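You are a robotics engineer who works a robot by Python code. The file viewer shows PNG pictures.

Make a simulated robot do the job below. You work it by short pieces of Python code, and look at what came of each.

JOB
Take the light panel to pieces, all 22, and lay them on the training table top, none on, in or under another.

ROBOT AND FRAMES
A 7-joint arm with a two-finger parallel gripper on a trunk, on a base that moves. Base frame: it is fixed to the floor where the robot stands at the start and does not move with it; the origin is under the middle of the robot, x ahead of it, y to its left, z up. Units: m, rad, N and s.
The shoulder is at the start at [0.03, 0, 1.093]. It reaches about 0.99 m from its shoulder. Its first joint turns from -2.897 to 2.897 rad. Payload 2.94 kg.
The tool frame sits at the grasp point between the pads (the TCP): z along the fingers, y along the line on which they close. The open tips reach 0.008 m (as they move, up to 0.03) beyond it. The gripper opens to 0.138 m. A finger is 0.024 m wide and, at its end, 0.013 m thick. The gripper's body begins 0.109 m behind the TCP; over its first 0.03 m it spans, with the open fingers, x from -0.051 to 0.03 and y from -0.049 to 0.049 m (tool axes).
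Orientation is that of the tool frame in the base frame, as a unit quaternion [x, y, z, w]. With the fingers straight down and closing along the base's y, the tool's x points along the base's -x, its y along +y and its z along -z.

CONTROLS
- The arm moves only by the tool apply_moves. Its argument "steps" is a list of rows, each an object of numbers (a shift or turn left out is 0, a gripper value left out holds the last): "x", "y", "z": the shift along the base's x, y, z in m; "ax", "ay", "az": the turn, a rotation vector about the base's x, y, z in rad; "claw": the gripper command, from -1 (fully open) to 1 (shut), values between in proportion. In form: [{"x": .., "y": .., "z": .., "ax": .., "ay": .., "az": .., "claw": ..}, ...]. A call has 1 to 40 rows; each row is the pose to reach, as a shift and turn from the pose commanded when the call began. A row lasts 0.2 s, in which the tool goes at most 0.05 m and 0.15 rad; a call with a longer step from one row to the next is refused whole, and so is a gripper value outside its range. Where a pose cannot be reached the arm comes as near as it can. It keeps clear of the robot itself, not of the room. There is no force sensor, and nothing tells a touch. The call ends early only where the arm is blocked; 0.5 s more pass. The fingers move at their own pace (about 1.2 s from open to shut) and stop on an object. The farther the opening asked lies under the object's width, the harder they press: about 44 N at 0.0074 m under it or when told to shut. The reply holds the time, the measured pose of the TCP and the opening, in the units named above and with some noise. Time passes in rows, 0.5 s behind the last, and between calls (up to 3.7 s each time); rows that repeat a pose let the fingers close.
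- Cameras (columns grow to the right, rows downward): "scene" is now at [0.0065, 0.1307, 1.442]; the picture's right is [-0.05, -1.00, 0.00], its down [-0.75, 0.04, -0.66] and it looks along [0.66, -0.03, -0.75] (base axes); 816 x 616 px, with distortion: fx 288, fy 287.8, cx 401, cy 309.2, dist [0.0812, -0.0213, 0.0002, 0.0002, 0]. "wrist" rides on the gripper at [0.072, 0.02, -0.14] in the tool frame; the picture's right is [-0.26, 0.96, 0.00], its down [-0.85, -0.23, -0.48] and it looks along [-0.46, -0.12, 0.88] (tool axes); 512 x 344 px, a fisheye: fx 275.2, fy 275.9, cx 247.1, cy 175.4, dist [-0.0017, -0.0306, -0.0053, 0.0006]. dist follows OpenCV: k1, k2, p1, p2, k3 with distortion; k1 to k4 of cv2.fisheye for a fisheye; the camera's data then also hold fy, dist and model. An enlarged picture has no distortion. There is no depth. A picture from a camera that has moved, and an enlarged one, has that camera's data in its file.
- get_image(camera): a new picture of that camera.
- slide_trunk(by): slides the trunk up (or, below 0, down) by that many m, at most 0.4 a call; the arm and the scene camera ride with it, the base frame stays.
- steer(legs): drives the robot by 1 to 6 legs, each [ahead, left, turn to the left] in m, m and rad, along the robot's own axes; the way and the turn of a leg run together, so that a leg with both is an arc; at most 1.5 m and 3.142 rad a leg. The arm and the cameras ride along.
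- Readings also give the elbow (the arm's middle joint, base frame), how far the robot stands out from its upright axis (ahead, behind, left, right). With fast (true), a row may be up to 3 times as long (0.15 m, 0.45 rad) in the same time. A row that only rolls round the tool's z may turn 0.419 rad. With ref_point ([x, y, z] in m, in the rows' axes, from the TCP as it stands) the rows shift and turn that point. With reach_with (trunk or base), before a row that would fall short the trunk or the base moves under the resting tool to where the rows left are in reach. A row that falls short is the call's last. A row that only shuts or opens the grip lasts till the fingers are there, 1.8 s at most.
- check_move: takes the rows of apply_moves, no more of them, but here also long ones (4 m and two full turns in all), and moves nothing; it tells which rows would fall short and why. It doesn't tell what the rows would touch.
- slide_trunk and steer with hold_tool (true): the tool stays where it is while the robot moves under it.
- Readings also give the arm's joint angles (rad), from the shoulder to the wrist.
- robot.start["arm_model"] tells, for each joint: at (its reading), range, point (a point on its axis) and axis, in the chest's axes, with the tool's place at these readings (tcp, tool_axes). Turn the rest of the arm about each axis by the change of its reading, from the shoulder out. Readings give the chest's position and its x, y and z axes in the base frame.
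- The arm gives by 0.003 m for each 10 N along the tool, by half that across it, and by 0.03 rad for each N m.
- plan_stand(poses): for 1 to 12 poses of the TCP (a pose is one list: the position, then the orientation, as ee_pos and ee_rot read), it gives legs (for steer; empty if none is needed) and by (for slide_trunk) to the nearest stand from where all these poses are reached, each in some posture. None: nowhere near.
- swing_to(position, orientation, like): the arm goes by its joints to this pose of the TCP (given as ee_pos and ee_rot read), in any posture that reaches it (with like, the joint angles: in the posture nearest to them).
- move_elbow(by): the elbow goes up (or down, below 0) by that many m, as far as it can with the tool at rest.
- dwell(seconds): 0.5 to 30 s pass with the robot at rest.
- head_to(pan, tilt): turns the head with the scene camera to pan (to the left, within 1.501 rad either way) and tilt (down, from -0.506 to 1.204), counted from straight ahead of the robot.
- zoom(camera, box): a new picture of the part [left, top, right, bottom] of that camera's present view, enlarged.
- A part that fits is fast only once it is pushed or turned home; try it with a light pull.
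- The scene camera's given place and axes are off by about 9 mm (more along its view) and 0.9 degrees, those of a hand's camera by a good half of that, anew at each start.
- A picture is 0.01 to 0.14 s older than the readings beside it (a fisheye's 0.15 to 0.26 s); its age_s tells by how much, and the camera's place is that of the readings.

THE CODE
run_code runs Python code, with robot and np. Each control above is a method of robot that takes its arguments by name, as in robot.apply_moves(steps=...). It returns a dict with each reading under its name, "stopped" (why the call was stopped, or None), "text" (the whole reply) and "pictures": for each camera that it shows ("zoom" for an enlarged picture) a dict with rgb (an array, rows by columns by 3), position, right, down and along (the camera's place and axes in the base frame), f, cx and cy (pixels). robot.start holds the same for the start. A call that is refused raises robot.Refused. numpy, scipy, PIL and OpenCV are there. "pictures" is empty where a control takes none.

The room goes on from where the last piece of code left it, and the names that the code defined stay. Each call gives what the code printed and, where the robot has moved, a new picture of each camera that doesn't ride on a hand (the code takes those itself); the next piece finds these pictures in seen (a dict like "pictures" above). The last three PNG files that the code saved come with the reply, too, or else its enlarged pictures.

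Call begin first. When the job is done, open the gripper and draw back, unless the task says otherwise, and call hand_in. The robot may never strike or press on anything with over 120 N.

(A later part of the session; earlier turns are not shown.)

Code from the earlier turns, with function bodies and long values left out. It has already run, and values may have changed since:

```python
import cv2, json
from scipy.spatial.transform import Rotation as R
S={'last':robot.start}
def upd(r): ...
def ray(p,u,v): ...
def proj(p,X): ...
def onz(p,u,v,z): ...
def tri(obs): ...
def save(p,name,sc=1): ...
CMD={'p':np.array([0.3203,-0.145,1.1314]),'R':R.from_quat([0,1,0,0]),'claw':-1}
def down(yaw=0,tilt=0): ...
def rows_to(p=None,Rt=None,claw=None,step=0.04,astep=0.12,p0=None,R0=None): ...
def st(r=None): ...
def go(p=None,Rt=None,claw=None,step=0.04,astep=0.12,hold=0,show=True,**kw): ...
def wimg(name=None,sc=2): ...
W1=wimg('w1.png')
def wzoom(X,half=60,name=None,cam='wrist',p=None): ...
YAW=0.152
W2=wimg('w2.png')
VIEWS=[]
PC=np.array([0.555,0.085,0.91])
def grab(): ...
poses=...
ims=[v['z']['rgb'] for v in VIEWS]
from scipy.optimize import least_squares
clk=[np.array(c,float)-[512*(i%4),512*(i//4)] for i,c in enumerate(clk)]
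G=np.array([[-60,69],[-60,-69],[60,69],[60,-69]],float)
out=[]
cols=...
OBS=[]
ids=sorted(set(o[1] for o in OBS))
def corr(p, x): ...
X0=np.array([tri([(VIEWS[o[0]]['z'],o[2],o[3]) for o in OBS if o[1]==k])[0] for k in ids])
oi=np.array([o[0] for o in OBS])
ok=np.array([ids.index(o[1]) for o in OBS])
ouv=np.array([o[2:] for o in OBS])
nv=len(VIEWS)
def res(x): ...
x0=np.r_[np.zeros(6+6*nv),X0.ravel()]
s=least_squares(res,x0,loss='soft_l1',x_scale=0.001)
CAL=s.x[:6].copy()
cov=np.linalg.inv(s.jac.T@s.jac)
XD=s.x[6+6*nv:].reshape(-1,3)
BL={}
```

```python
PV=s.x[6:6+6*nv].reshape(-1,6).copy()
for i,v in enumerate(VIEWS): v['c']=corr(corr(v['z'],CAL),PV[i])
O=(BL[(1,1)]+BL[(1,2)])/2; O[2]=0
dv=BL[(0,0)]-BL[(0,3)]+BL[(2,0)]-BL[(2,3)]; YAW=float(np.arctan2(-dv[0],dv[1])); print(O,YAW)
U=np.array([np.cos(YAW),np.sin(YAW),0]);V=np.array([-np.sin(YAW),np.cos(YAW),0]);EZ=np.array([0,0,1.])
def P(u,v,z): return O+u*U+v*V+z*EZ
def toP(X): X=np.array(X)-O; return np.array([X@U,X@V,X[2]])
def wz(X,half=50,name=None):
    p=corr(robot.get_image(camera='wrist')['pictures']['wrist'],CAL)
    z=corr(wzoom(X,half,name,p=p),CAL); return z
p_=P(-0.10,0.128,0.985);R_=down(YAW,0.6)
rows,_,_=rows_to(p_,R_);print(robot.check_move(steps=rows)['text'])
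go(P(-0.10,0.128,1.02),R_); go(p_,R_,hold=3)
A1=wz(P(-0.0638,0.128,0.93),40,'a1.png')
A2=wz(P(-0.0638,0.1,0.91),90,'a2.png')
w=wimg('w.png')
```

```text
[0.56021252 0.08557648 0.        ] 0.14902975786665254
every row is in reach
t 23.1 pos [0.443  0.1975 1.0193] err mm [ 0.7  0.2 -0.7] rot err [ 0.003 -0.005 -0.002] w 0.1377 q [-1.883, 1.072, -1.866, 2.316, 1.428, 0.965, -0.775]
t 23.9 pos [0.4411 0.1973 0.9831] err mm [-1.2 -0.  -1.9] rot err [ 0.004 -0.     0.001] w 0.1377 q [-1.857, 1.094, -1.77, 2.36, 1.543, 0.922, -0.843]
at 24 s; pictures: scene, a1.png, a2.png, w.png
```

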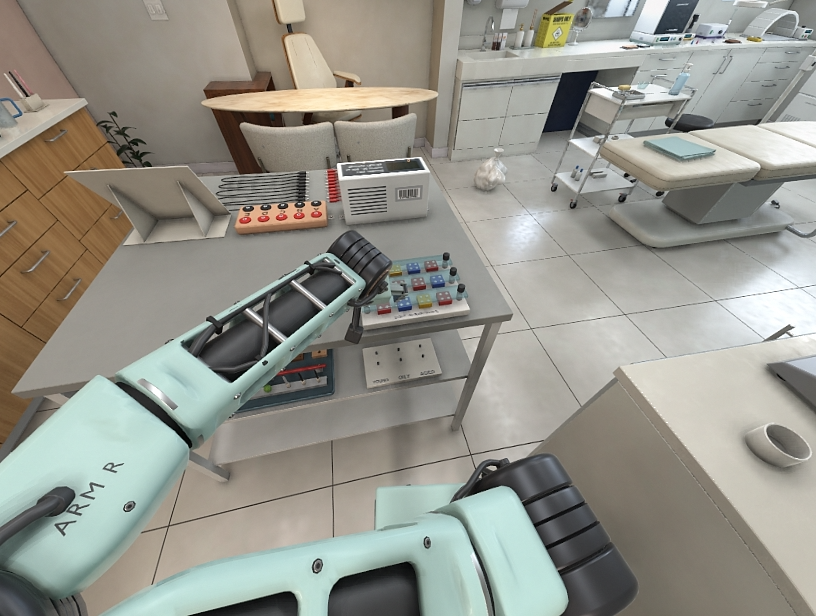

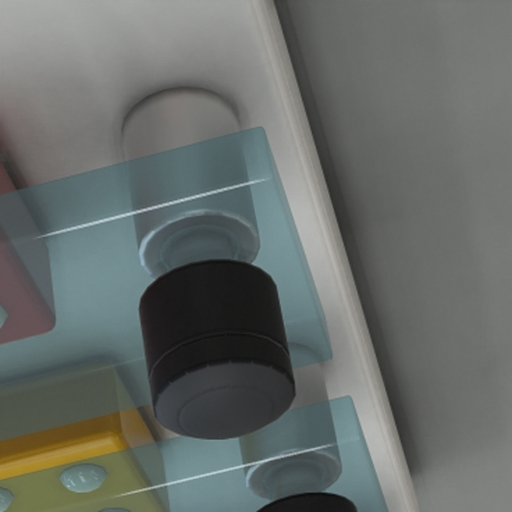

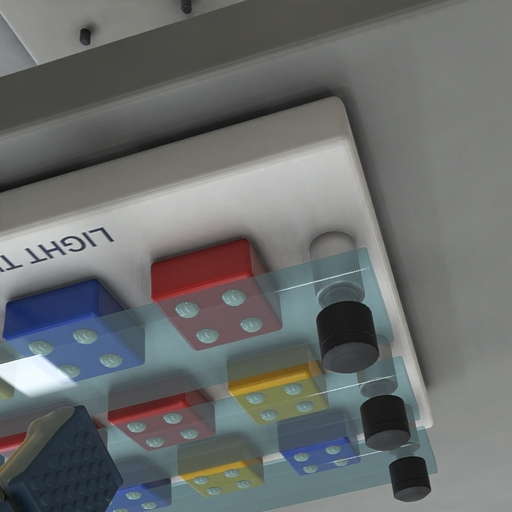

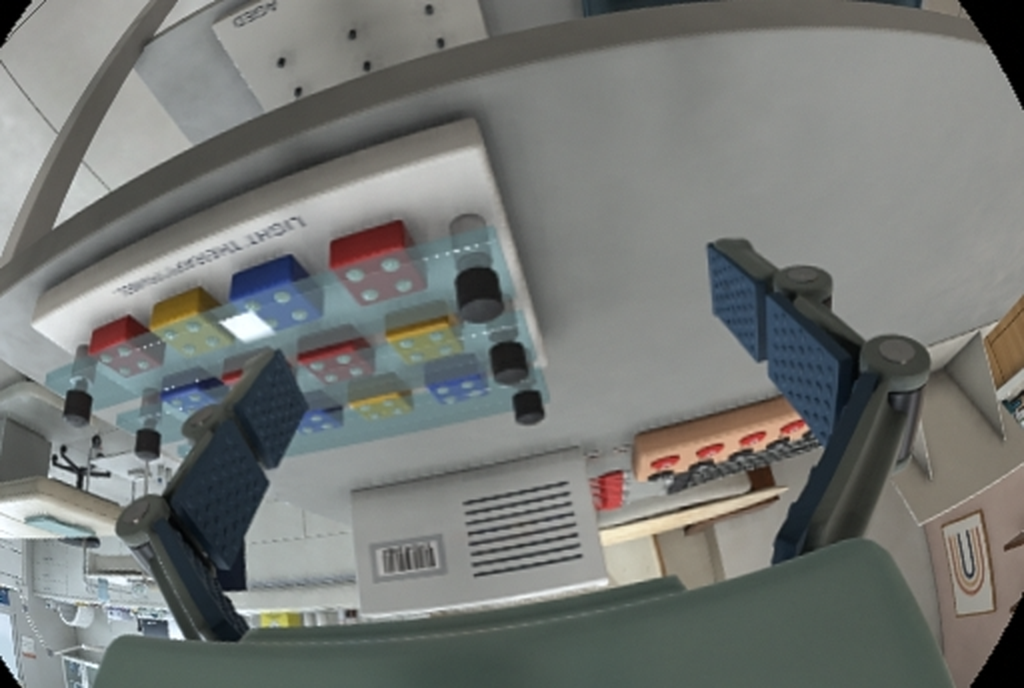

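```python
print(S['last']['elbow'],S['last']['stands out'])
C=[v['c'] for v in VIEWS]
def T(obs,name=''):
    X,e=tri(obs); print(name,'P',toP(X).round(4),'e',np.round(np.array(e)*1000,1)); return X
def mv(i,x,y): return (C[i],x-512*(i%4),y-512*(i//4))
T([(A1,224,400),(A2,350,357),mv(3,2028,144),mv(6,1496,586),mv(5,550,595),mv(1,1001,327),mv(2,1418,439)],'NL knob')
T([(A2,387,437),mv(3,2022,267),mv(5,695,549),mv(1,913,401),mv(2,1312,458)],'ML knob')
T([(A2,412,493),mv(1,840,464),mv(2,1211,476),mv(3,2013,355)],'FL knob')
T([mv(0,84,449),mv(3,1652,437),mv(4,283,992),mv(5,932,943),mv(6,1074,960),mv(7,1604,958),mv(2,1051,73)],'FR knob')
T([mv(3,1602,369),mv(4,187,959),mv(5,825,967),mv(2,1200,35),mv(1,544,155)],'MR knob')
T([mv(4,82,926),mv(5,726,988),mv(1,619,35)],'NR knob')
# heights along NL post
def z_on_vertical(p,u,v,X):
    o,d=ray(p,u,v); t=((X[:2]-o[:2])@d[:2])/(d[:2]@d[:2]); return (o+t*d)[2]
K=P(-0.0638,0.122,0)
for nm,uv in [('top',(224,400)),('post top',(199,245)),('post foot',(180,130))]: print(nm,z_on_vertical(A1,*uv,K))
T([(A2,114,240),mv(0,322,52)],'L of text')
T([(A2,355,150),mv(6,1480,530)],'base top NL corner')
T([(A1,263,127),mv(6,1503,547)],'strip corner')
```

```text
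[-0.0256, 0.3162, 1.2636] [0.469, 0.283, 0.389, 0.283]
NL knob P [-0.0635  0.1192  0.9475] e [2.  1.9 1.4 0.3 0.7 1.3 1.7]
ML knob P [2.000e-04 1.191e-01 9.469e-01] e [1.8 0.5 0.4 1.1 0.4]
FL knob P [0.0632 0.1186 0.9477] e [2.5 1.2 0.4 2.1]
FR knob P [ 0.0641 -0.119   0.946 ] e [1.  0.5 1.  0.6 0.3 0.5 0.4]
MR knob P [-3.000e-04 -1.192e-01  9.455e-01] e [0.6 0.6 0.6 0.2 0.5]
NR knob P [-0.0641 -0.1188  0.9456] e [0.8 0.4 0.4]
top 0.9493784716183481
post top 0.9253504330739739
post foot 0.9057898778370705
L of text P [-0.0973  0.058   0.9087] e [2.3 2.3]
base top NL corner P [-0.1024  0.1355  0.9055] e [2. 2.]
strip corner P [-0.0852  0.1338  0.9273] e [0.1 0.1]
at 24 s; pictures: none, as the robot has not moved
```

```python
def detect(zraw,zc,zt=0.9207):
    # rectify on dome plane, 3 px/mm scaled like before
    G4=[(-0.0638,0.0777),(-0.0638,-0.0777),(0.0638,0.0777),(0.0638,-0.0777)]
    src=proj(zc,[P(a,b,zt) for a,b in G4]).astype(np.float32)
    dst=np.array([[300-g[1]*3,250-g[0]*3] for g in G],np.float32)
    H=cv2.getPerspectiveTransform(src,dst)
    rect=cv2.warpPerspective(zraw['rgb'],H,(600,500),flags=cv2.INTER_CUBIC)
    im=rect.astype(np.float32);Hi=np.linalg.inv(H);ob=[]
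    g=im[...,1]; dog=cv2.GaussianBlur(g,(0,0),4.5)-cv2.GaussianBlur(g,(0,0),9)
    for (ri,ci),c in cols.items():
        if c=='y': continue
        for di,(du,dv) in enumerate([(-21,-22),(21,-22),(-21,22),(21,22)]):
            u0=93+138*ci+du; v0=70+180*ri+dv
            sub=dog[v0-14:v0+15,u0-14:u0+15]; a,b=np.unravel_index(sub.argmax(),sub.shape)
            if sub.max()<4: continue
            uu,vv=u0-14+b,v0-14+a
            patch=g[vv-18:vv+19,uu-18:uu+19]
            yy,xx=np.mgrid[-18:19,-18:19]; rr=np.hypot(xx,yy)
            ring=patch[(rr>15)&(rr<17.5)]
            if ring.std()>6 or np.median(ring)>130 or np.median(ring)<40: continue
            bg=np.median(ring); fg=np.median(patch[rr<8])
            if fg-bg<20: continue
            m=np.clip((patch-bg)/(0.55*(fg-bg)),0,1)*(rr<15.5); m[m<0.3]=0
            cu=uu+(m*xx).sum()/m.sum(); cv_=vv+(m*yy).sum()/m.sum()
            q=Hi@[cu,cv_,1]; ob.append(((ri,ci,di),q[0]/q[2],q[1]/q[2]))
    return ob,rect
def addview():
    grab(); v=VIEWS[-1]; ob,rect=detect(v['z'],corr(v['z'],CAL)); v['rect']=rect
    for k,a,b in ob:
        if k in ids: OBS.append((len(VIEWS)-1,k,a,b))
    print('obs',len(ob))
addview()
go(P(-0.06,0.05,1.03),down(YAW,0.5),hold=3); addview()
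go(P(-0.0,0.03,1.04),down(YAW+1.2,0.0),hold=0)
Rr=R.from_rotvec(U*-0.45)*down(YAW+1.57)
rows,_,_=rows_to(P(0,-0.03,1.04),Rr);print(robot.check_move(steps=rows)['text'])
print(Rr.as_matrix().round(2))
save(np.hstack([v['rect'] for v in VIEWS[8:]]),'r.png')
```

```text
obs 6
t 25.2 pos [0.4928 0.125  1.029 ] err mm [-0.7 -1.1 -1. ] rot err [-0.    -0.001 -0.002] w 0.1377 q [-1.56, 0.956, -1.806, 2.169, 1.33, 1.065, -0.909]
obs 28
t 27.9 pos [0.5565 0.1145 1.039 ] err mm [ 0.7 -0.7 -1. ] rot err [ 0.004 -0.002  0.001] w 0.1377 q [-0.967, 0.888, -1.361, 1.433, 0.867, 1.499, -1.714]
every row is in reach
[[ 0.13 -0.99  0.06]
 [-0.89 -0.15 -0.43]
 [ 0.43 -0.   -0.9 ]]
at 28 s; pictures: scene, r.png
```

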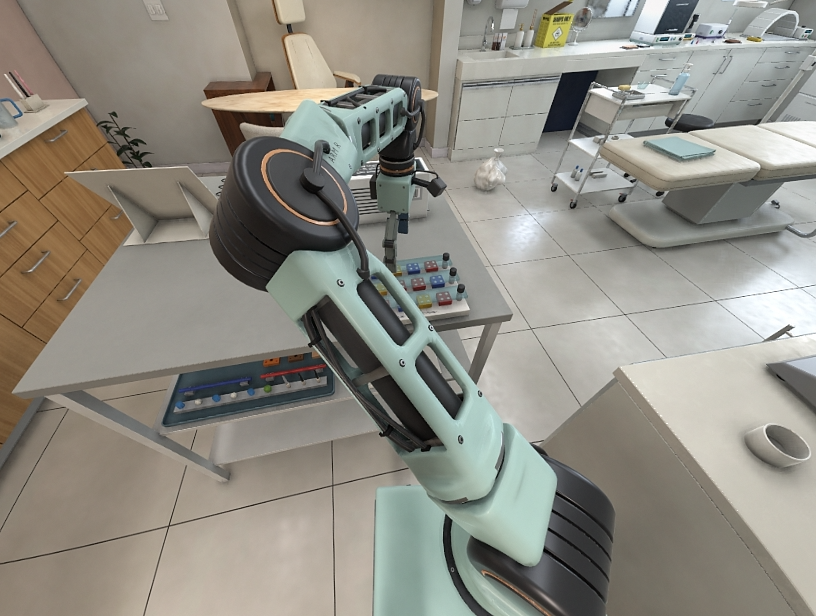

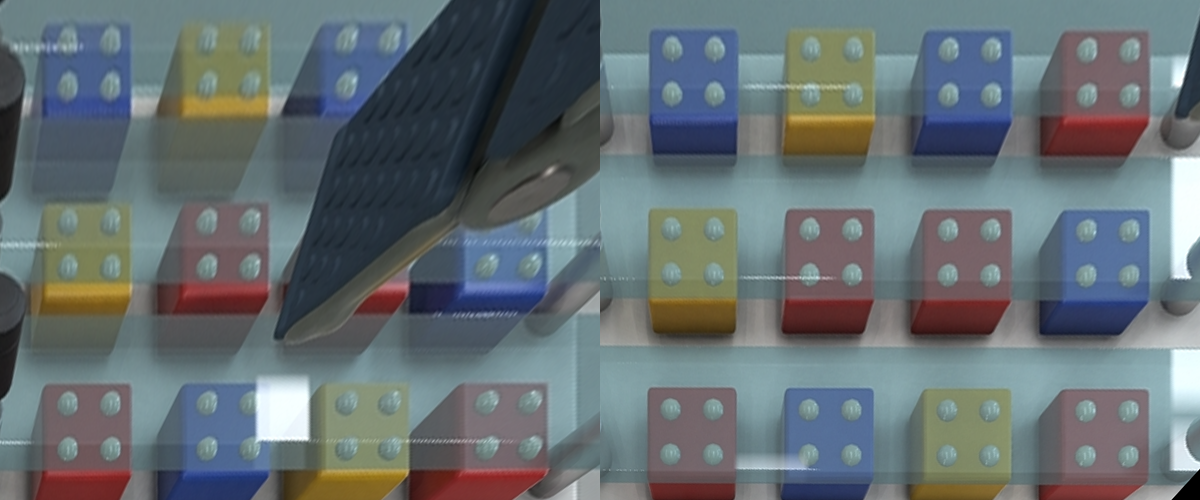

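```python
go(P(0,-0.0,1.04),Rr,hold=3); addview()
Rr=R.from_rotvec(U*0.4)*down(YAW+1.57)
go(P(0,-0.06,1.04),Rr,hold=3); addview()
def solve():
    global oi,ok,ouv,nv,CAL,XD,s,PV
    oi=np.array([o[0] for o in OBS]); ok=np.array([ids.index(o[1]) for o in OBS]); ouv=np.array([o[2:] for o in OBS]); nv=len(VIEWS)
    x0=np.r_[CAL,np.zeros(6*nv),XD.ravel()]
    s=least_squares(res,x0,loss='soft_l1',x_scale=0.001)
    CAL=s.x[:6].copy(); print('cal',CAL.round(4)); PV=s.x[6:6+6*nv].reshape(-1,6).copy(); print((PV*1000).round(1))
    print('rms',np.sqrt((res(s.x)[:2*len(OBS)]**2).mean())*.5)
    cov=np.linalg.inv(s.jac.T@s.jac); print(np.sqrt(np.diag(cov))[:6].round(4),np.sqrt(np.diag(cov))[-3:].round(4))
    XD=s.x[6+6*nv:].reshape(-1,3)
    for k in cols:
        m=[j for j,i_ in enumerate(ids) if i_[:2]==k]
        if len(m)==4: BL[k]=XD[m].mean(0); print(k,cols[k],BL[k].round(4),toP(BL[k]).round(4))
    for i,v in enumerate(VIEWS): v['c']=corr(corr(v['z'],CAL),PV[i])
CAL0=CAL.copy()
solve()
go(P(0,-0.06,1.05),down(YAW+1.57))
```

```text
t 29.5 pos [0.5604 0.0857 1.0389] err mm [ 0.2  0.1 -1.1] rot err [ 0.001 -0.004 -0.003] w 0.1377 q [-1.119, 1.03, -1.452, 1.419, 0.6, 1.374, -1.93]
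obs 28
t 31.8 pos [0.5698 0.0262 1.0392] err mm [ 0.7 -0.  -0.8] rot err [-0.003 -0.002  0.003] w 0.1377 q [-0.48, 0.799, -1.075, 1.368, 0.99, 1.649, -2.332]
obs 32
cal [ 0.002   0.0039 -0.0028 -0.0002  0.0026 -0.005 ]
[[ 2.3 -2.7 -0.4 -0.4  0.   0.3]
 [-0.4  2.1 -1.4  0.6 -0.1 -0.2]
 [-0.6  0.1 -0.3 -0.   0.2 -0.5]
 [ 0.6 -1.8 -0.1 -0.2  0.  -0.5]
 [-0.5 -1.   2.1  0.1  0.2 -0.3]
 [ 0.9  0.4  1.3  0.3 -0.4 -0.6]
 [ 0.6  0.1  0.1 -0.1 -0.1 -0.1]
 [-0.9  0.1 -0.   0.   0.2  0.3]
 [ 1.5 -1.4  0.4 -0.5 -0.4  0. ]
 [-0.6  1.7 -2.4 -0.2  0.1  1. ]
 [-0.4  0.3  2.4  0.2  0.2  0.2]
 [-2.   1.7 -1.6  0.2  0.1  0.6]]
rms 0.06663325892076834
[0.0013 0.0021 0.003  0.0006 0.0006 0.0017] [0.0006 0.0008 0.0009]
(0, 0) b [0.6128 0.1723 0.9204] [0.0648 0.078  0.9204]
(0, 2) b [0.6278 0.0689 0.9203] [ 0.0644 -0.0265  0.9203]
(0, 3) r [0.6354 0.0173 0.9203] [ 0.0642 -0.0787  0.9203]
(1, 1) r [0.5566 0.1114 0.9203] [3.000e-04 2.610e-02 9.203e-01]
(1, 2) r [0.5641 0.0597 0.9202] [ 0.     -0.0262  0.9202]
(1, 3) b [0.5717 0.008  0.9202] [-2.000e-04 -7.840e-02  9.202e-01]
(2, 0) r [0.4854 0.1539 0.9203] [-0.0638  0.0786  0.9203]
(2, 1) b [0.493  0.1022 0.9204] [-0.064   0.0264  0.9204]
(2, 3) r [ 0.508  -0.0012  0.9201] [-0.0645 -0.078   0.9201]
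t 33.2 pos [0.5692 0.0261 1.0496] err mm [ 0.1 -0.1 -0.4] rot err [-0.     0.003  0.002] w 0.1377 q [-0.77, 0.817, -1.269, 1.405, 0.775, 1.471, -2.19]
at 33 s; pictures: scene, 068_zoom.png, 071_zoom.png
```

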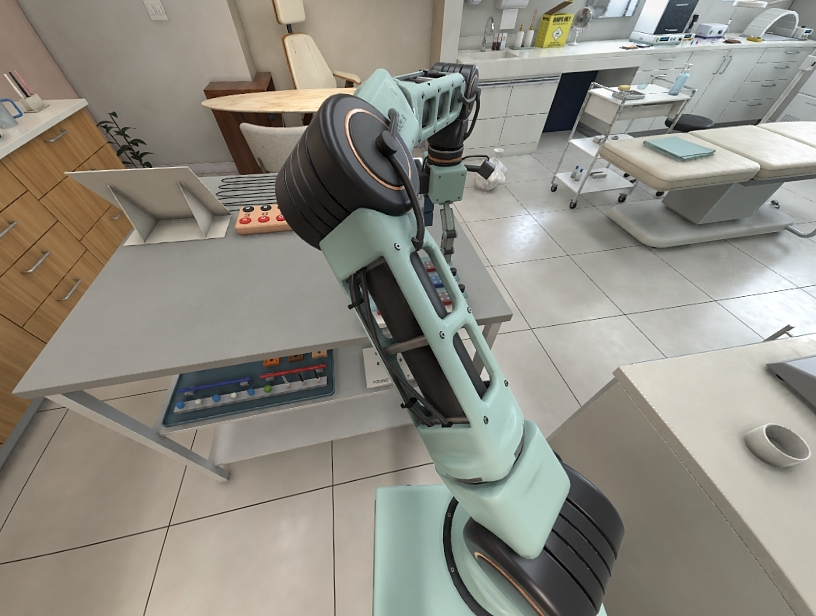

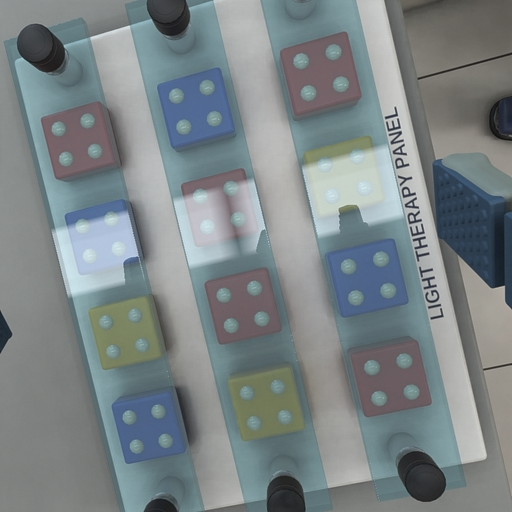

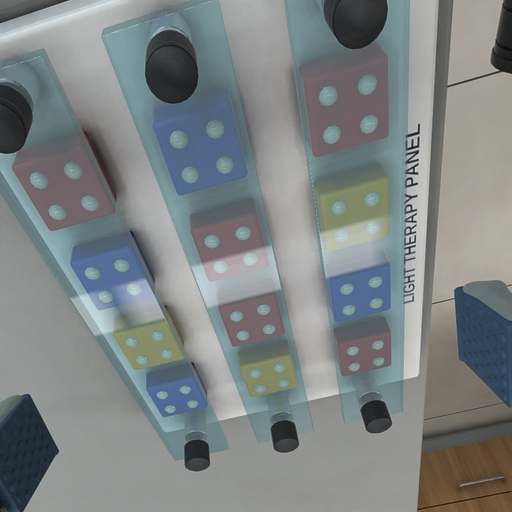

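```python
O=(BL[(1,1)]+BL[(1,2)])/2; O[2]=0
dv=BL[(0,0)]-BL[(0,3)]+BL[(2,0)]-BL[(2,3)]; YAW=float(np.arctan2(-dv[0],dv[1])); print(O,YAW)
U=np.array([np.cos(YAW),np.sin(YAW),0]);V=np.array([-np.sin(YAW),np.cos(YAW),0])
for A in (A1,A2):
    for k in ('position','right','down','along'): A[k]=VIEWS[8]['c'][k]
C=[v['c'] for v in VIEWS]
T([(A1,224,400),(A2,350,357),mv(3,2028,144),mv(6,1496,586),mv(5,550,595),mv(1,1001,327),mv(2,1418,439),(C[10],424,481),(C[11],377,422)],'NL knob')
T([(A2,387,437),mv(3,2022,267),mv(5,695,549),mv(1,913,401),mv(2,1312,458)],'ML knob')
T([mv(0,84,449),mv(3,1652,437),mv(4,283,992),mv(5,932,943),mv(6,1074,960),mv(7,1604,958),mv(2,1051,73),(C[10],36,42)],'FR knob')
def circ(c,r,n=40): 
    t=np.linspace(0,2*np.pi,n); return np.array(c)+np.stack([r*np.cos(t),r*np.sin(t),0*t],1)
def rect(u0,u1,v0,v1,z): 
    c=[P(u0,v0,z),P(u1,v0,z),P(u1,v1,z),P(u0,v1,z),P(u0,v0,z)]
    return np.vstack([np.linspace(c[i],c[i+1],12) for i in range(4)])
def draw(p,curves,sc=2):
    im=cv2.resize(p['rgb'],None,fx=sc,fy=sc,interpolation=cv2.INTER_CUBIC).copy()
    for cu,col in curves:
        q=(proj(p,cu)+0.5)*sc-0.5
        cv2.polylines(im,[np.round(q*8).astype(np.int32)],False,col,1,cv2.LINE_AA,3)
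    return im
RP=0.0642;CP=0.0523;KV=0.1198
cur=[(circ(P(-RP,KV,0.946),0.009),(255,0,0)),(circ(P(-RP,KV,0.930),0.009),(255,0,0)),(circ(P(-RP,KV,0.923),0.008),(0,255,0)),(circ(P(-RP,KV,0.903),0.008),(0,255,0)),
(rect(-RP-.021,-RP+.021,-0.135,0.135,0.924),(0,0,255)),(rect(-RP-.021,-RP+.021,-0.135,0.135,0.930),(0,0,255)),
(rect(-RP-.017,-RP+.017,1.5*CP-.017,1.5*CP+.017,0.919),(255,255,0)),(rect(-RP-.017,-RP+.017,1.5*CP-.017,1.5*CP+.017,0.903),(255,255,0)),
(rect(-0.103,0.08,-0.137,0.137,0.903),(255,0,255)),(rect(-0.103,0.08,-0.137,0.137,0.885),(255,0,255))]
save(np.hstack([draw(A1,cur),draw(A2,cur)]),'o.png')
```

```text
[0.56036943 0.08557018 0.        ] 0.14467347276746273
NL knob P [-0.0642  0.1196  0.9468] e [1.  0.9 0.8 0.9 1.1 0.6 1.  0.1 1.3]
ML knob P [1.000e-04 1.197e-01 9.467e-01] e [0.3 0.4 0.4 0.8 0.2]
FR knob P [ 0.0646 -0.12    0.9458] e [1.  0.7 0.9 0.6 0.3 0.5 0.4 0.7]
at 33 s; pictures: none, as the robot has not moved
```

View /workdir/runs/start0/o.png

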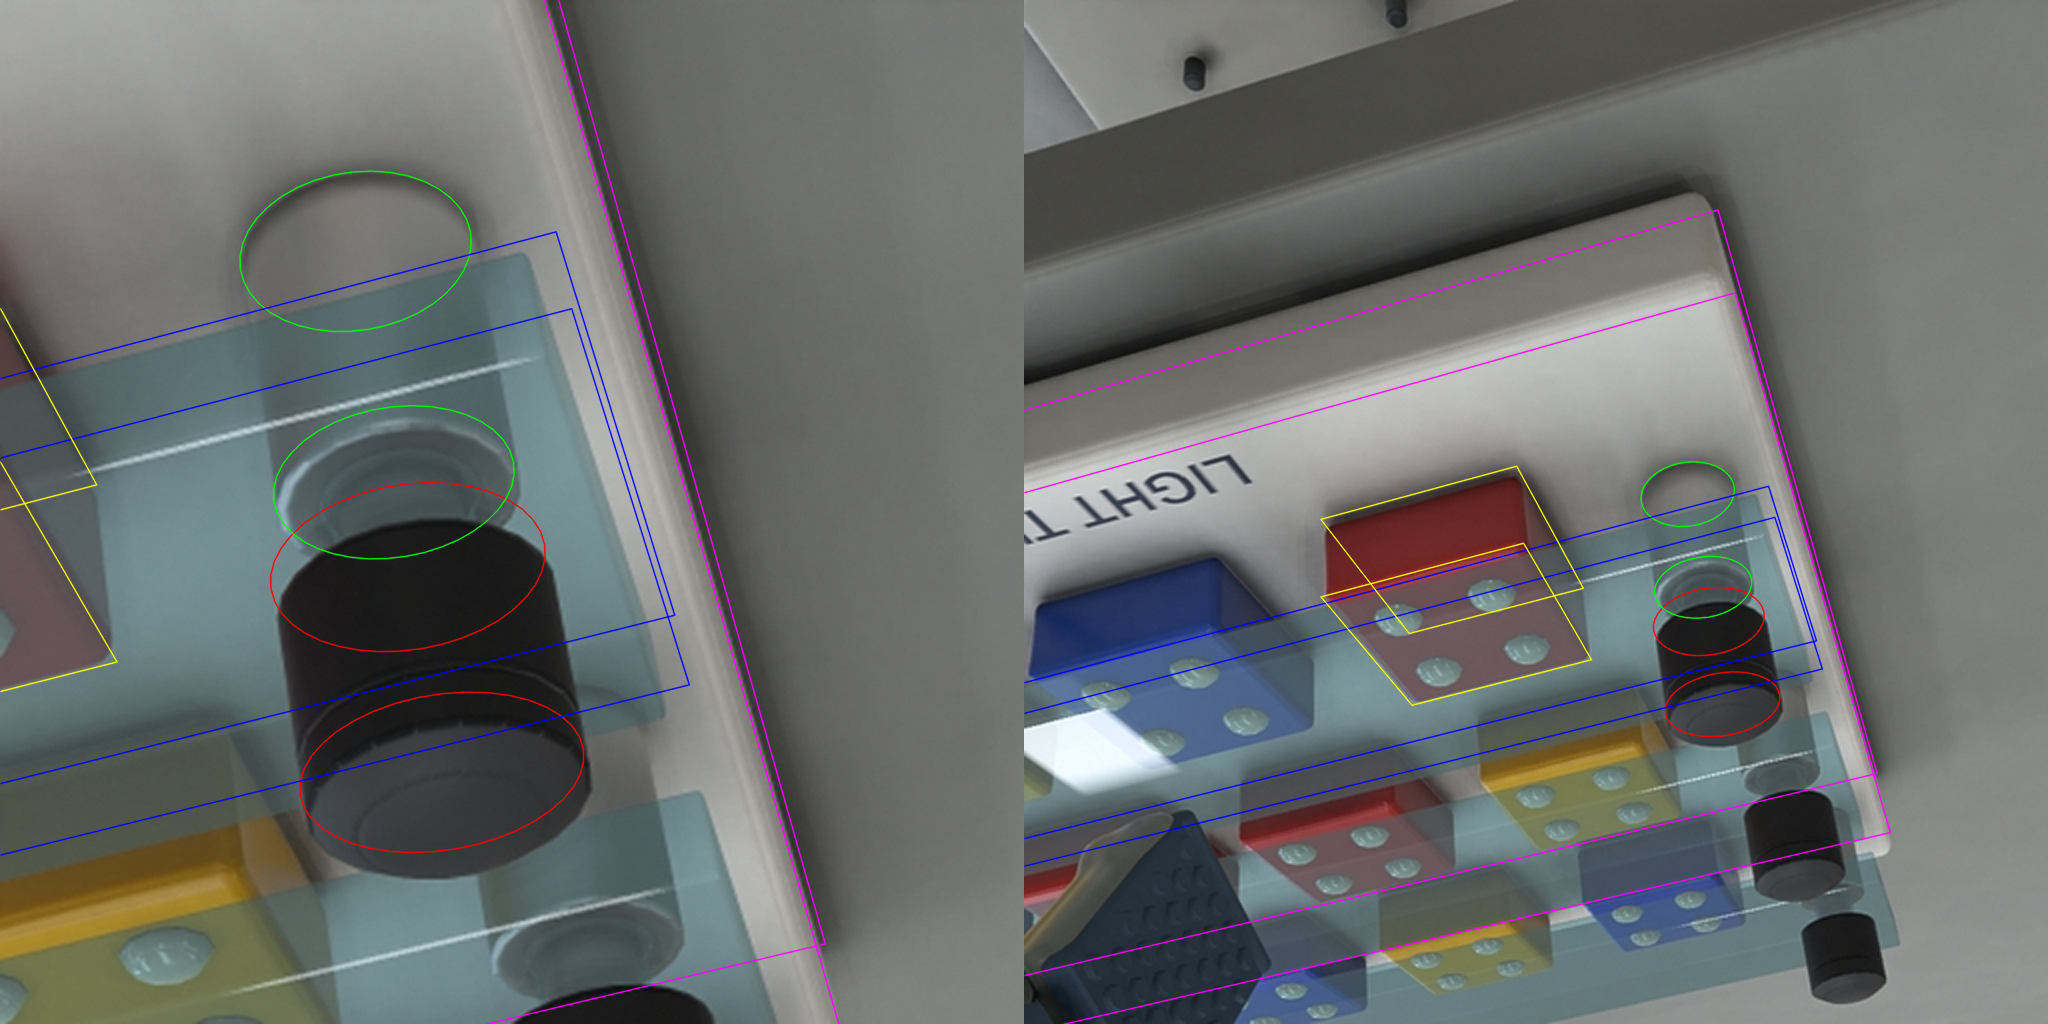

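```python
def cl(w): return float(np.clip(1-w/0.069,-1,1))
def grip(w,show=True,hold=0):
    r=upd(robot.apply_moves(steps=[{'claw':cl(w)}]*(1+hold))); CMD['claw']=cl(w)
    if show: print('asked',w,'got',r['gripper_width'])
    return r
def intool(p):
    r=S['last']; Rm=R.from_quat(r['ee_rot']); q=dict(p)
    q['position']=Rm.inv().apply(p['position']-np.array(r['ee_pos']))
    for k in ('right','down','along'): q[k]=Rm.inv().apply(p[k])
    return q
go(P(-0.03,0.25,1.05),down(YAW))
FZ={}
for w_ in (0.06,0.04,0.018,0.0):
    rr=grip(w_,hold=2)
    z=corr(robot.zoom(camera='wrist',box=[170,70,340,184])['pictures']['zoom'],CAL)
    FZ[w_]=(intool(z),rr['gripper_width'])
print(FZ[0.0][0]['position'],FZ[0.0][0]['rgb'].shape)
ims=[FZ[k][0]['rgb'] for k in FZ]
save(np.vstack([np.hstack(ims[:2]),np.hstack(ims[2:])]),'f.png')
```

```text
t 36.5 pos [0.4945 0.3293 1.0475] err mm [-0.1  0.7 -2.5] rot err [-0.002 -0.002 -0.002] w 0.1377 q [-1.299, 1.077, -1.55, 1.267, 1.089, 1.693, -0.138]
asked 0.06 got 0.0603
asked 0.04 got 0.04
asked 0.018 got 0.0178
asked 0.0 got 0.0
[ 0.07300918  0.01802337 -0.14668326] (512, 512, 3)
at 42 s; pictures: scene, f.png
```

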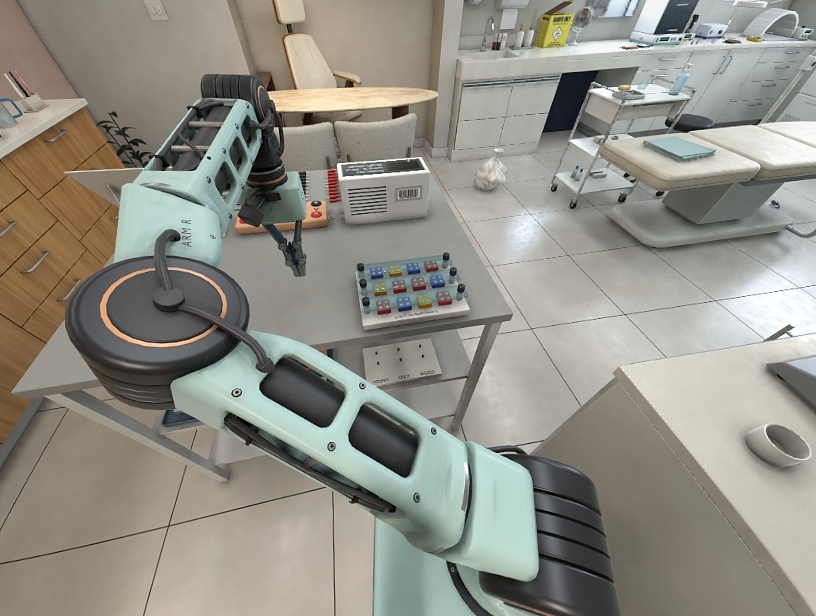

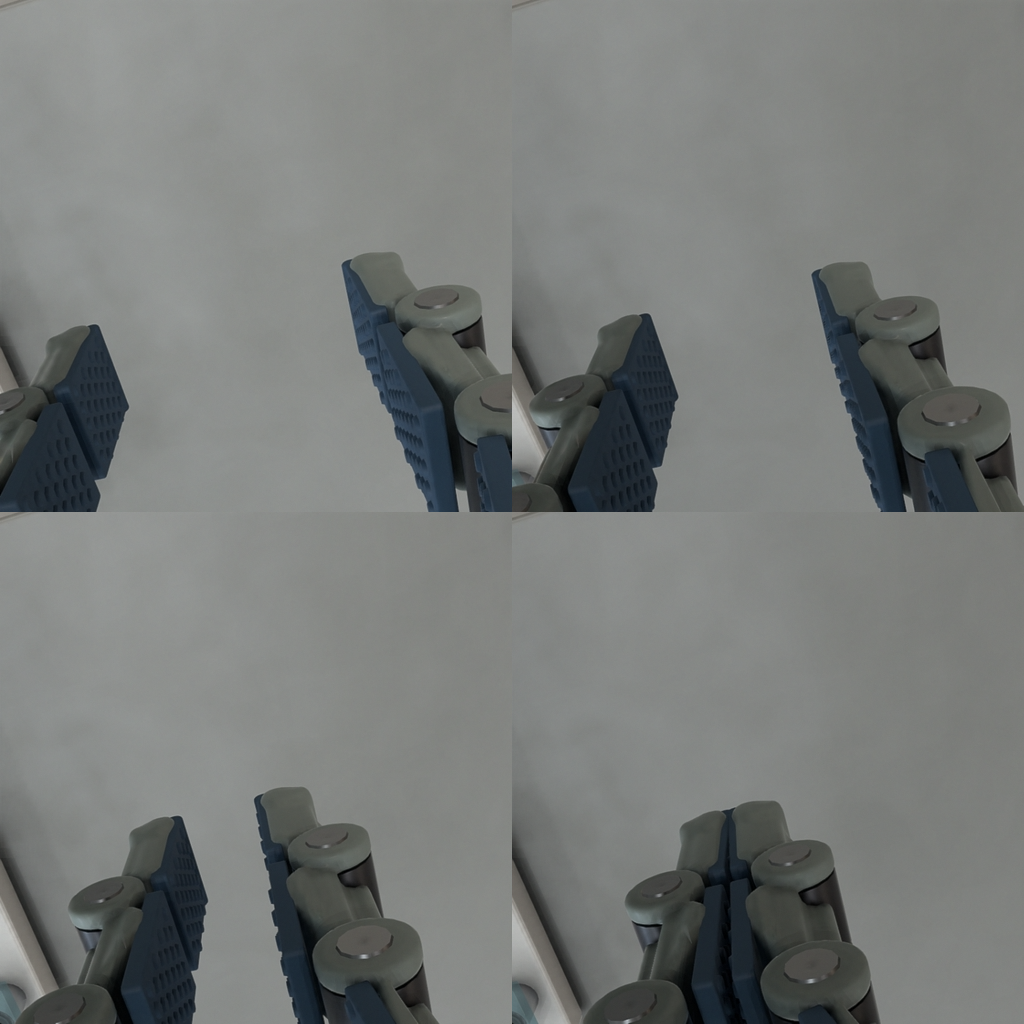

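```python
def onplane(p,u,v,ax,val):
    o,d=ray(p,u,v); return o+d*(val-o[ax])/d[ax]
for w_,pp in {0.06:[(98,325),(129,407),(342,263)],0.04:[(138,314),(166,398),(299,272)],0.018:[(181,304),(208,390),(254,285)]}.items():
    p=FZ[w_][0]
    for a in (0.011,0.012):
        print(w_,a,onplane(p,*pp[0],0,a).round(4),onplane(p,*pp[1],0,-a).round(4),onplane(p,*pp[2],0,a).round(4))
print(onplane(FZ[0.0][0],216,298,0,0.012))
z=robot.zoom(camera='scene',box=[270,225,330,285])['pictures']['zoom']
SZ=z
```

```text
0.06 0.011 [ 0.011  -0.0332  0.0313] [-0.011  -0.0318  0.0263] [0.011  0.0294 0.031 ]
0.06 0.012 [ 0.012  -0.0324  0.0284] [-0.012  -0.0324  0.0284] [0.012  0.0292 0.0281]
0.04 0.011 [ 0.011  -0.0228  0.0319] [-0.011  -0.0218  0.0264] [0.011  0.0188 0.0325]
0.04 0.012 [ 0.012  -0.0221  0.0291] [-0.012  -0.0223  0.0285] [0.012  0.0187 0.0296]
0.018 0.011 [ 0.011  -0.0114  0.0312] [-0.011  -0.0105  0.0252] [0.011  0.0073 0.0314]
0.018 0.012 [ 0.012  -0.011   0.0283] [-0.012  -0.0109  0.0273] [0.012  0.0075 0.0285]
[ 0.012      -0.00191035  0.02615091]
at 42 s; pictures: 084_zoom.png
```

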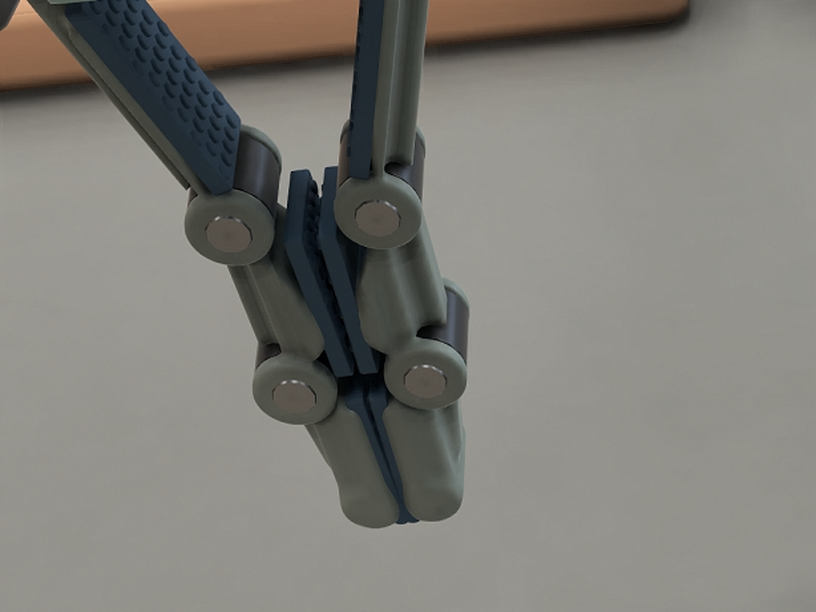

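```python
zs=robot.zoom(camera='scene',box=[345,240,480,342])['pictures']['zoom']
print(proj(zs,[P(-RP,1.5*CP,.92),P(-RP,-1.5*CP,.92),P(RP,1.5*CP,.92),P(RP,-1.5*CP,.92)]))
save(zs,'s.png')
zc=robot.zoom(camera='scene',box=[470,290,540,343])['pictures']['zoom']; save(zc,'s2.png')
```

```text
[[224.15072049 379.44323829]
 [594.37733093 326.07106191]
 [181.82736039 175.55396574]
 [515.09347814 132.70455034]]
at 42 s; pictures: s.png, s2.png
```

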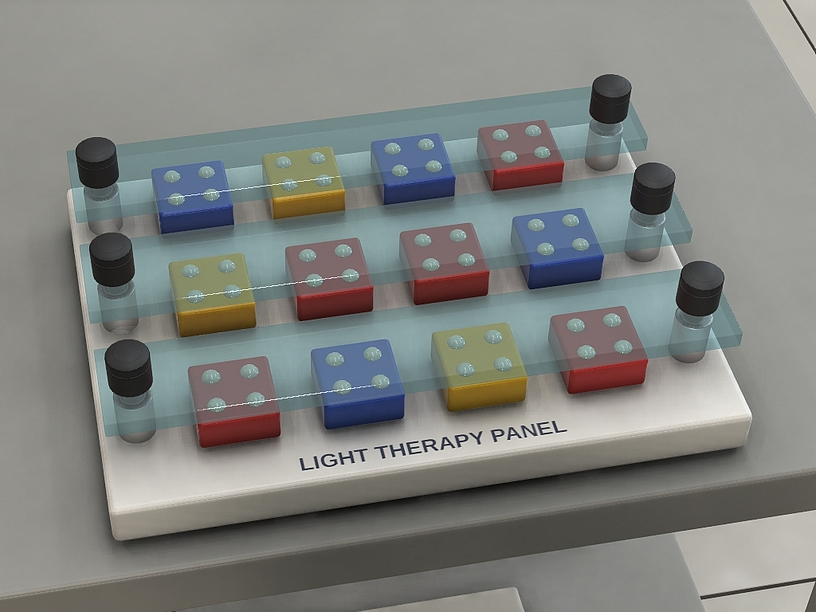

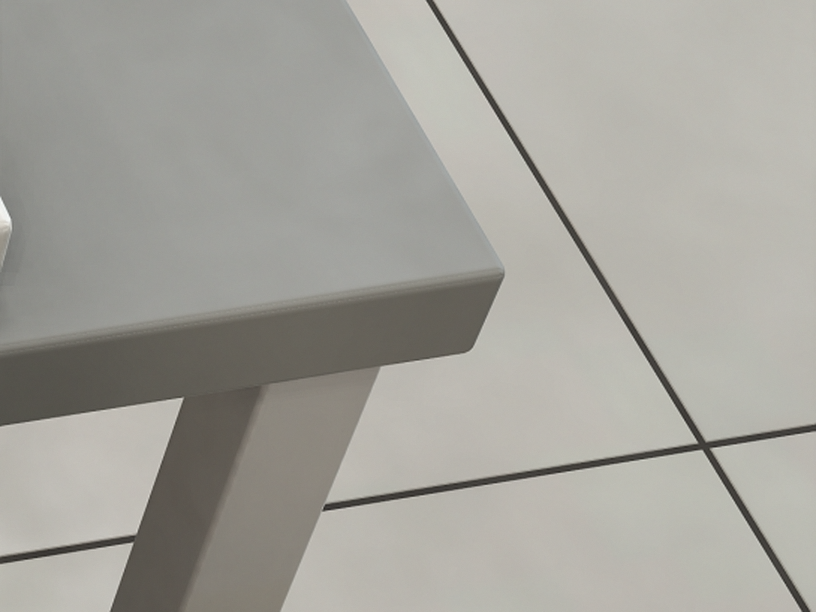

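```python
pp=[((-RP,1.5*CP),(233,388)),((-RP,-1.5*CP),(599,336)),((RP,1.5*CP),(191.5,186)),((RP,-1.5*CP),(521,144))]
def rs(x): 
    c=corr(zs,x); return np.r_[(proj(c,[P(*a,.9203) for a,b in pp])-[b for a,b in pp]).ravel(),x[:3]/.015,x[3:]/.009]
xs=least_squares(rs,np.zeros(6),x_scale=.001).x
ob,rect_=detect(zs,corr(zs,xs)); print(len(ob))
ob=[o for o in ob if o[0] in ids]
def rs(x): 
    c=corr(zs,x); return np.r_[(proj(c,[XD[ids.index(o[0])] for o in ob])-[o[1:] for o in ob]).ravel()/.3,x[:3]/.015,x[3:]/.009]
so=least_squares(rs,xs,x_scale=.001,loss='soft_l1'); SCAL=so.x; print(SCAL.round(4),np.sqrt((rs(SCAL)[:-6]**2).mean())*.3)
cs=corr(zs,SCAL); cc=corr(zc,SCAL)
for nm,uv in [('NL top',(110,514)),('NR top',(751,415)),('FL top',(68,190))]: print(nm,toP(onz(cs,*uv,0.903)).round(4))
a=onz(cs,110,514,0.903); print('bottom',z_on_vertical(cs,116,541,a)); a=onz(cs,751,415,.903); print(z_on_vertical(cs,745,445,a))
T([(cc,504,271),(corr(W1,CAL),124,163.3),(corr(W2,CAL),55.5,100)],'table corner')
T([(cs,116,541),(A2,338,96)],'base bottom corner')
T([(cs,110,514),(A2,346,138),(C[10],486,461),mv(6,1480,531)],'base top corner')
sc=corr(seen['scene'],SCAL); s0=corr(robot.start['pictures']['scene'],SCAL)
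for nm,uv in [('tabNL',(13,393)),('tabNR',(512,316)),('stand NL',(123,245)),('stand NR',(224,237)),('orange NL',(237,235)),('orange NR',(327,227)),('box NL',(346,225)),('box NR',(427,216))]:
    X=onz(s0,*uv,0.884); print(nm,X.round(3),toP(X).round(3))
```

```text
18
[ 0.0048 -0.0029 -0.0018 -0.0009  0.0001 -0.0074] 0.06519051741054603
NL top [-0.107   0.1353  0.903 ]
NR top [-0.1056 -0.1342  0.903 ]
FL top [0.092  0.1345 0.903 ]
bottom 0.8851184392993398
0.8839732748766695
table corner P [-0.1204 -0.2489  0.8753] e [2.6 2.9 1.2]
base bottom corner P [-0.0998  0.1347  0.876 ] e [0. 0.]
base top corner P [-0.1051  0.1357  0.9014] e [0.6 0.6 1.  0.7]
tabNL [0.318 0.881 0.884] [-0.126  0.822  0.884]
tabNR [ 0.465 -0.171  0.884] [-0.132 -0.24   0.884]
stand NL [0.804 0.946 0.884] [0.365 0.816 0.884]
stand NR [0.841 0.668 0.884] [0.362 0.536 0.884]
orange NL [0.852 0.631 0.884] [0.367 0.498 0.884]
orange NR [0.892 0.347 0.884] [0.366 0.21  0.884]
box NL [0.903 0.282 0.884] [0.367 0.145 0.884]
box NR [ 0.948 -0.006  0.884] [ 0.37  -0.147  0.884]
at 42 s; pictures: none, as the robot has not moved
```

```python
grip(0.05)
go([0.42,0.06,1.12],down(YAW))
r=upd(robot.head_to(pan=1.2,tilt=1.0))
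print(r['text'])
```

```text
asked 0.05 got 0.0497
t 44.6 pos [0.4187 0.0586 1.1192] err mm [-1.3 -1.4 -0.8] rot err [ 0.006 -0.002 -0.   ] w 0.0502 q [-1.346, 0.791, -1.866, 1.81, 0.756, 1.606, -0.744]
time_s: 46.4
ee_pos: [0.4209, 0.0595, 1.1184]
ee_rot: [-0.072, 0.997, 0.001, 0.001]
gripper_width: 0.0502
joint angles: [-1.346, 0.794, -1.864, 1.806, 0.754, 1.607, -0.742]
elbow: [0.116, 0.2348, 1.3485]
trunk travel left (down, up): [-0.313, 0.141]
robot x, y, heading: [-0.0015, 0.0015, -0.002]
stands out: [0.472, 0.283, 0.314, 0.283]
chest position: [-0.0005, 0.0002, 1.093]
chest axes: [[1.0, 0.0, 0.0], [0.0, 1.0, 0.0], [0.0, 0.0, 1.0]]
head pan, tilt: [1.203, 0.998]
at 46 s; pictures: scene
```

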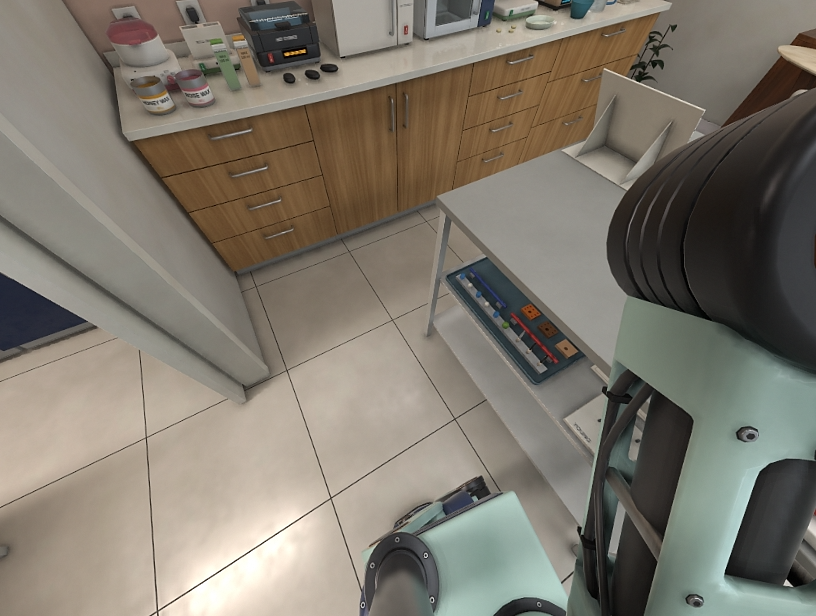

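```python
sc=corr(seen['scene'],SCAL)
for nm,uv in [('door',(245,402)),('wall',(270,377)),('leg',(430,336))]: print(nm,onz(sc,*uv,0).round(2))
upd(robot.head_to(pan=0.0,tilt=0.9))
r=upd(robot.steer(legs=[[0,0.19,0],[0.04,0.01,0.145]]))
print(r['text'])
```

```text
door [-0.61  0.85  0.  ]
wall [-0.49  0.93  0.  ]
leg [0.36 0.85 0.  ]
time_s: 51.3
ee_pos: [0.4459, 0.3255, 1.1183]
ee_rot: [-0.145, 0.989, 0.001, 0.001]
gripper_width: 0.0502
joint angles: [-1.346, 0.794, -1.864, 1.806, 0.754, 1.607, -0.742]
elbow: [0.122, 0.4555, 1.3519]
trunk travel left (down, up): [-0.313, 0.14]
robot x, y, heading: [0.039, 0.2039, 0.143]
stands out: [0.472, 0.283, 0.314, 0.283]
chest position: [0.0402, 0.2038, 1.0931]
chest axes: [[0.989, 0.1476, -0.0002], [-0.1476, 0.989, -0.0001], [0.0001, 0.0001, 1.0]]
head pan, tilt: [0.0, 0.901]
at 51 s; pictures: scene
```

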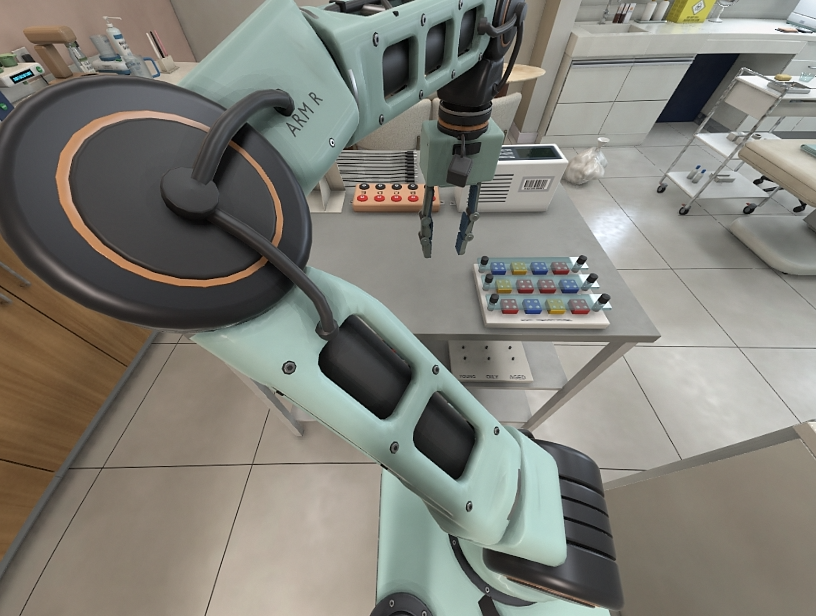

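```python
def avgpose(n=6):
    ps=[];rs_=[]
    for i in range(n):
        r=upd(robot.dwell(seconds=0.5)); ps.append(r['ee_pos']); rs_.append(r['ee_rot'])
    return np.mean(ps,0),R.from_quat(rs_).mean(),np.std(ps,0)
p_,R_,sd=avgpose(8); print(p_,R_.as_euler('xyz'),sd)
CMD['p']=p_.copy(); CMD['R']=down(YAW+0.148)
print((R_*CMD['R'].inv()).as_rotvec())
NV=[]
def locview():
    p=robot.get_image(camera='wrist')['pictures']['wrist']; z=wzoom(P(0,0,.91),115,p=p); c=corr(z,CAL)
    ob,rect=detect(z,c); ob=[o for o in ob if o[0] in ids]
    d=np.array([onz(c,o[1],o[2],XD[ids.index(o[0])][2])-XD[ids.index(o[0])] for o in ob])
    print(len(ob),'shift mm',(np.median(d,0)*1000).round(1),d.std(0).round(4)); NV.append((z,c,ob)); return rect
go(P(-0.03,0.0,1.06),down(YAW),claw=-1,hold=5); r1=locview()
go(P(0,-0.05,1.06),down(YAW+1.57),hold=3); r2=locview()
save(np.hstack([r1,r2]),'r.png')
```

```text
[0.4458875 0.3256875 1.118325 ] [ 3.13990820e+00  2.27261102e-03 -2.84648516e+00] [3.30718914e-05 3.30718914e-05 4.33012702e-05]
[ 0.00227056 -0.00168722  0.00243593]
t 57.9 pos [0.5302 0.0815 1.0587] err mm [-0.5  0.3 -1.3] rot err [ 0.002 -0.004 -0.002] w 0.1373 q [-0.513, 0.777, -1.475, 1.639, 0.782, 1.456, -1.031]
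31 shift mm [-0.6  0.3  0. ] [0.0001 0.0001 0.    ]
t 61.4 pos [0.5679 0.0361 1.0598] err mm [ 0.3  0.  -0.2] rot err [-0.003  0.003 -0.004] w 0.1373 q [-0.194, 0.649, -1.059, 1.44, 0.562, 1.381, -2.445]
28 shift mm [0.4 0.3 0. ] [0.0001 0.0001 0.    ]
at 61 s; pictures: scene, r.png
```

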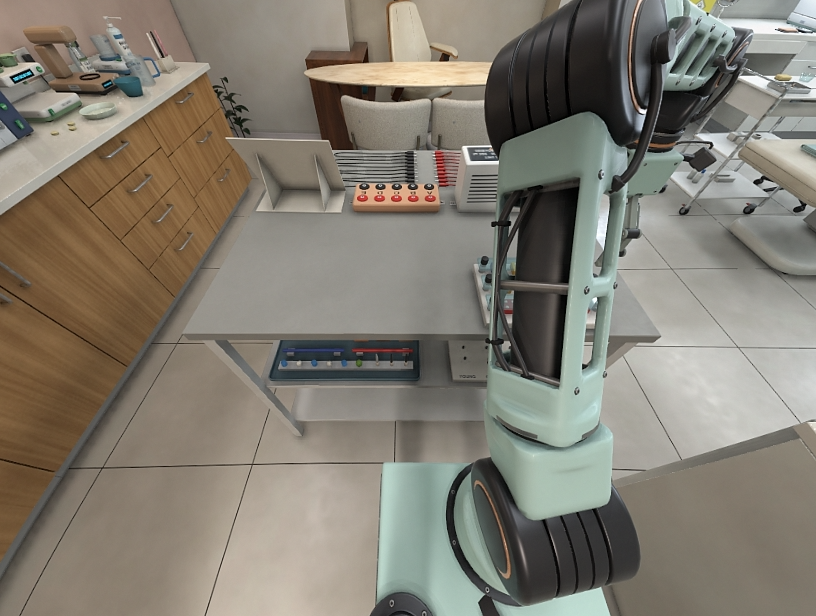

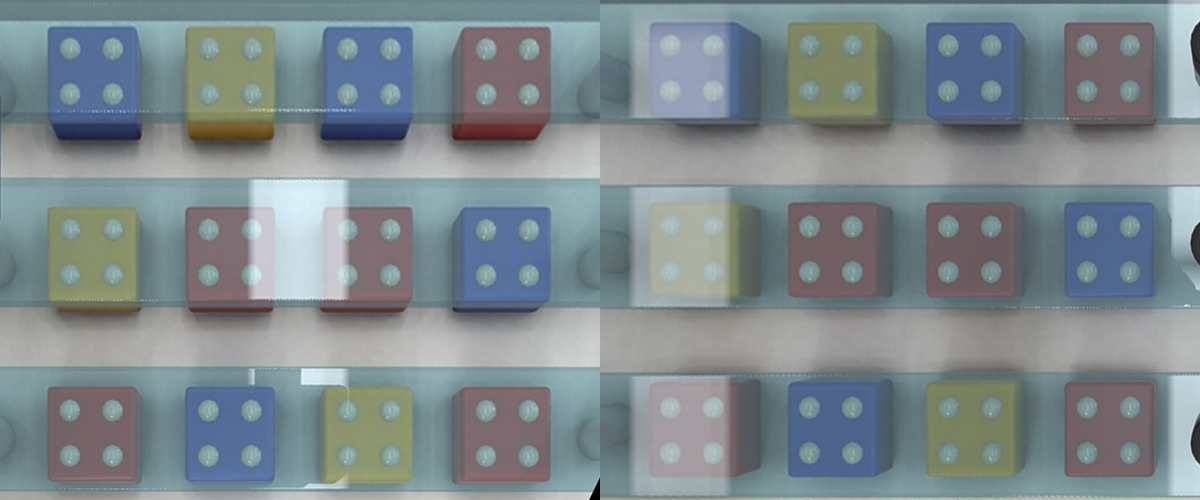

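```python
for v in VIEWS:
    Rm=R.from_quat(v['rot']); a=Rm.inv().apply(v['p']['position']-v['pos']); b=v['cR'].inv().apply(v['p']['position']-v['cp'])
    c=v['cR'].inv().apply(v['c']['position']-v['cp'])
    print((a*1000).round(1),(b*1000).round(1),(c*1000).round(1))
TC=P(-0.13,-0.242,0.884)
go(P(-0.11,-0.2,1.02),down(YAW+1.57),hold=3); B1=wz(TC,25)
go(P(-0.04,-0.2,1.02),down(YAW+0.0,0.0),hold=3); B2=wz(TC,25)
go(P(-0.13,-0.14,1.02),down(YAW-1.2,0.0),hold=3); B3=wz(TC,25)
save(np.hstack([B1['rgb'],B2['rgb'],B3['rgb']]),'r.png')
```

```text
[  72.4   19.  -139.3] [  71.4   19.8 -137. ] [  71.5   19.2 -142.3]
[  72.3   19.  -139.6] [  72.8   18.8 -138.4] [  73.    19.2 -144.1]
[  73.7   19.7 -138.9] [  73.    20.3 -137.8] [  73.3   20.1 -143.9]
[  72.4   18.9 -139.3] [  74.1   19.  -138.3] [  74.5   18.6 -144.3]
[  73.4   19.3 -139.7] [  73.4   18.9 -138.7] [  73.4   18.9 -144.7]
[  70.8   17.3 -140. ] [  71.2   17.9 -138.3] [  71.9   18.1 -144.3]
[  73.8   19.  -139.5] [  73.1   19.  -138.7] [  73.3   18.7 -144.3]
[  73.6   19.9 -139.9] [  72.8   18.6 -138.3] [  72.7   18.4 -143.7]
[  71.6   19.6 -140.5] [  73.7   19.3 -139.6] [  74.3   18.8 -145. ]
[  73.    19.7 -141.3] [  74.2   19.  -140.7] [  73.9   18.5 -145.5]
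[  73.5   19.8 -140.2] [  72.9   20.3 -139.1] [  72.7   20.3 -144.7]
[  72.9   20.9 -140.6] [  72.9   20.1 -140.1] [  72.6   19.9 -145.3]
t 63.1 pos [ 0.4812 -0.1281  1.0177] err mm [ 0.8  0.1 -2.3] rot err [-0.002  0.001  0.006] w 0.1373 q [0.183, 0.686, -1.011, 1.494, 0.59, 1.292, -2.826]
t 66.6 pos [ 0.5493 -0.1194  1.0199] err mm [-0.3 -1.3 -0.1] rot err [-0.004 -0.     0.002] w 0.1373 q [0.122, 0.949, -1.25, 1.262, 0.883, 1.501, -1.255]
t 69.3 pos [ 0.4519 -0.072   1.0198] err mm [-0.  -0.3 -0.2] rot err [-0.003 -0.001 -0.001] w 0.1373 q [-0.169, 0.972, -1.593, 1.724, 0.974, 1.499, -0.335]
at 69 s; pictures: scene, r.png
```

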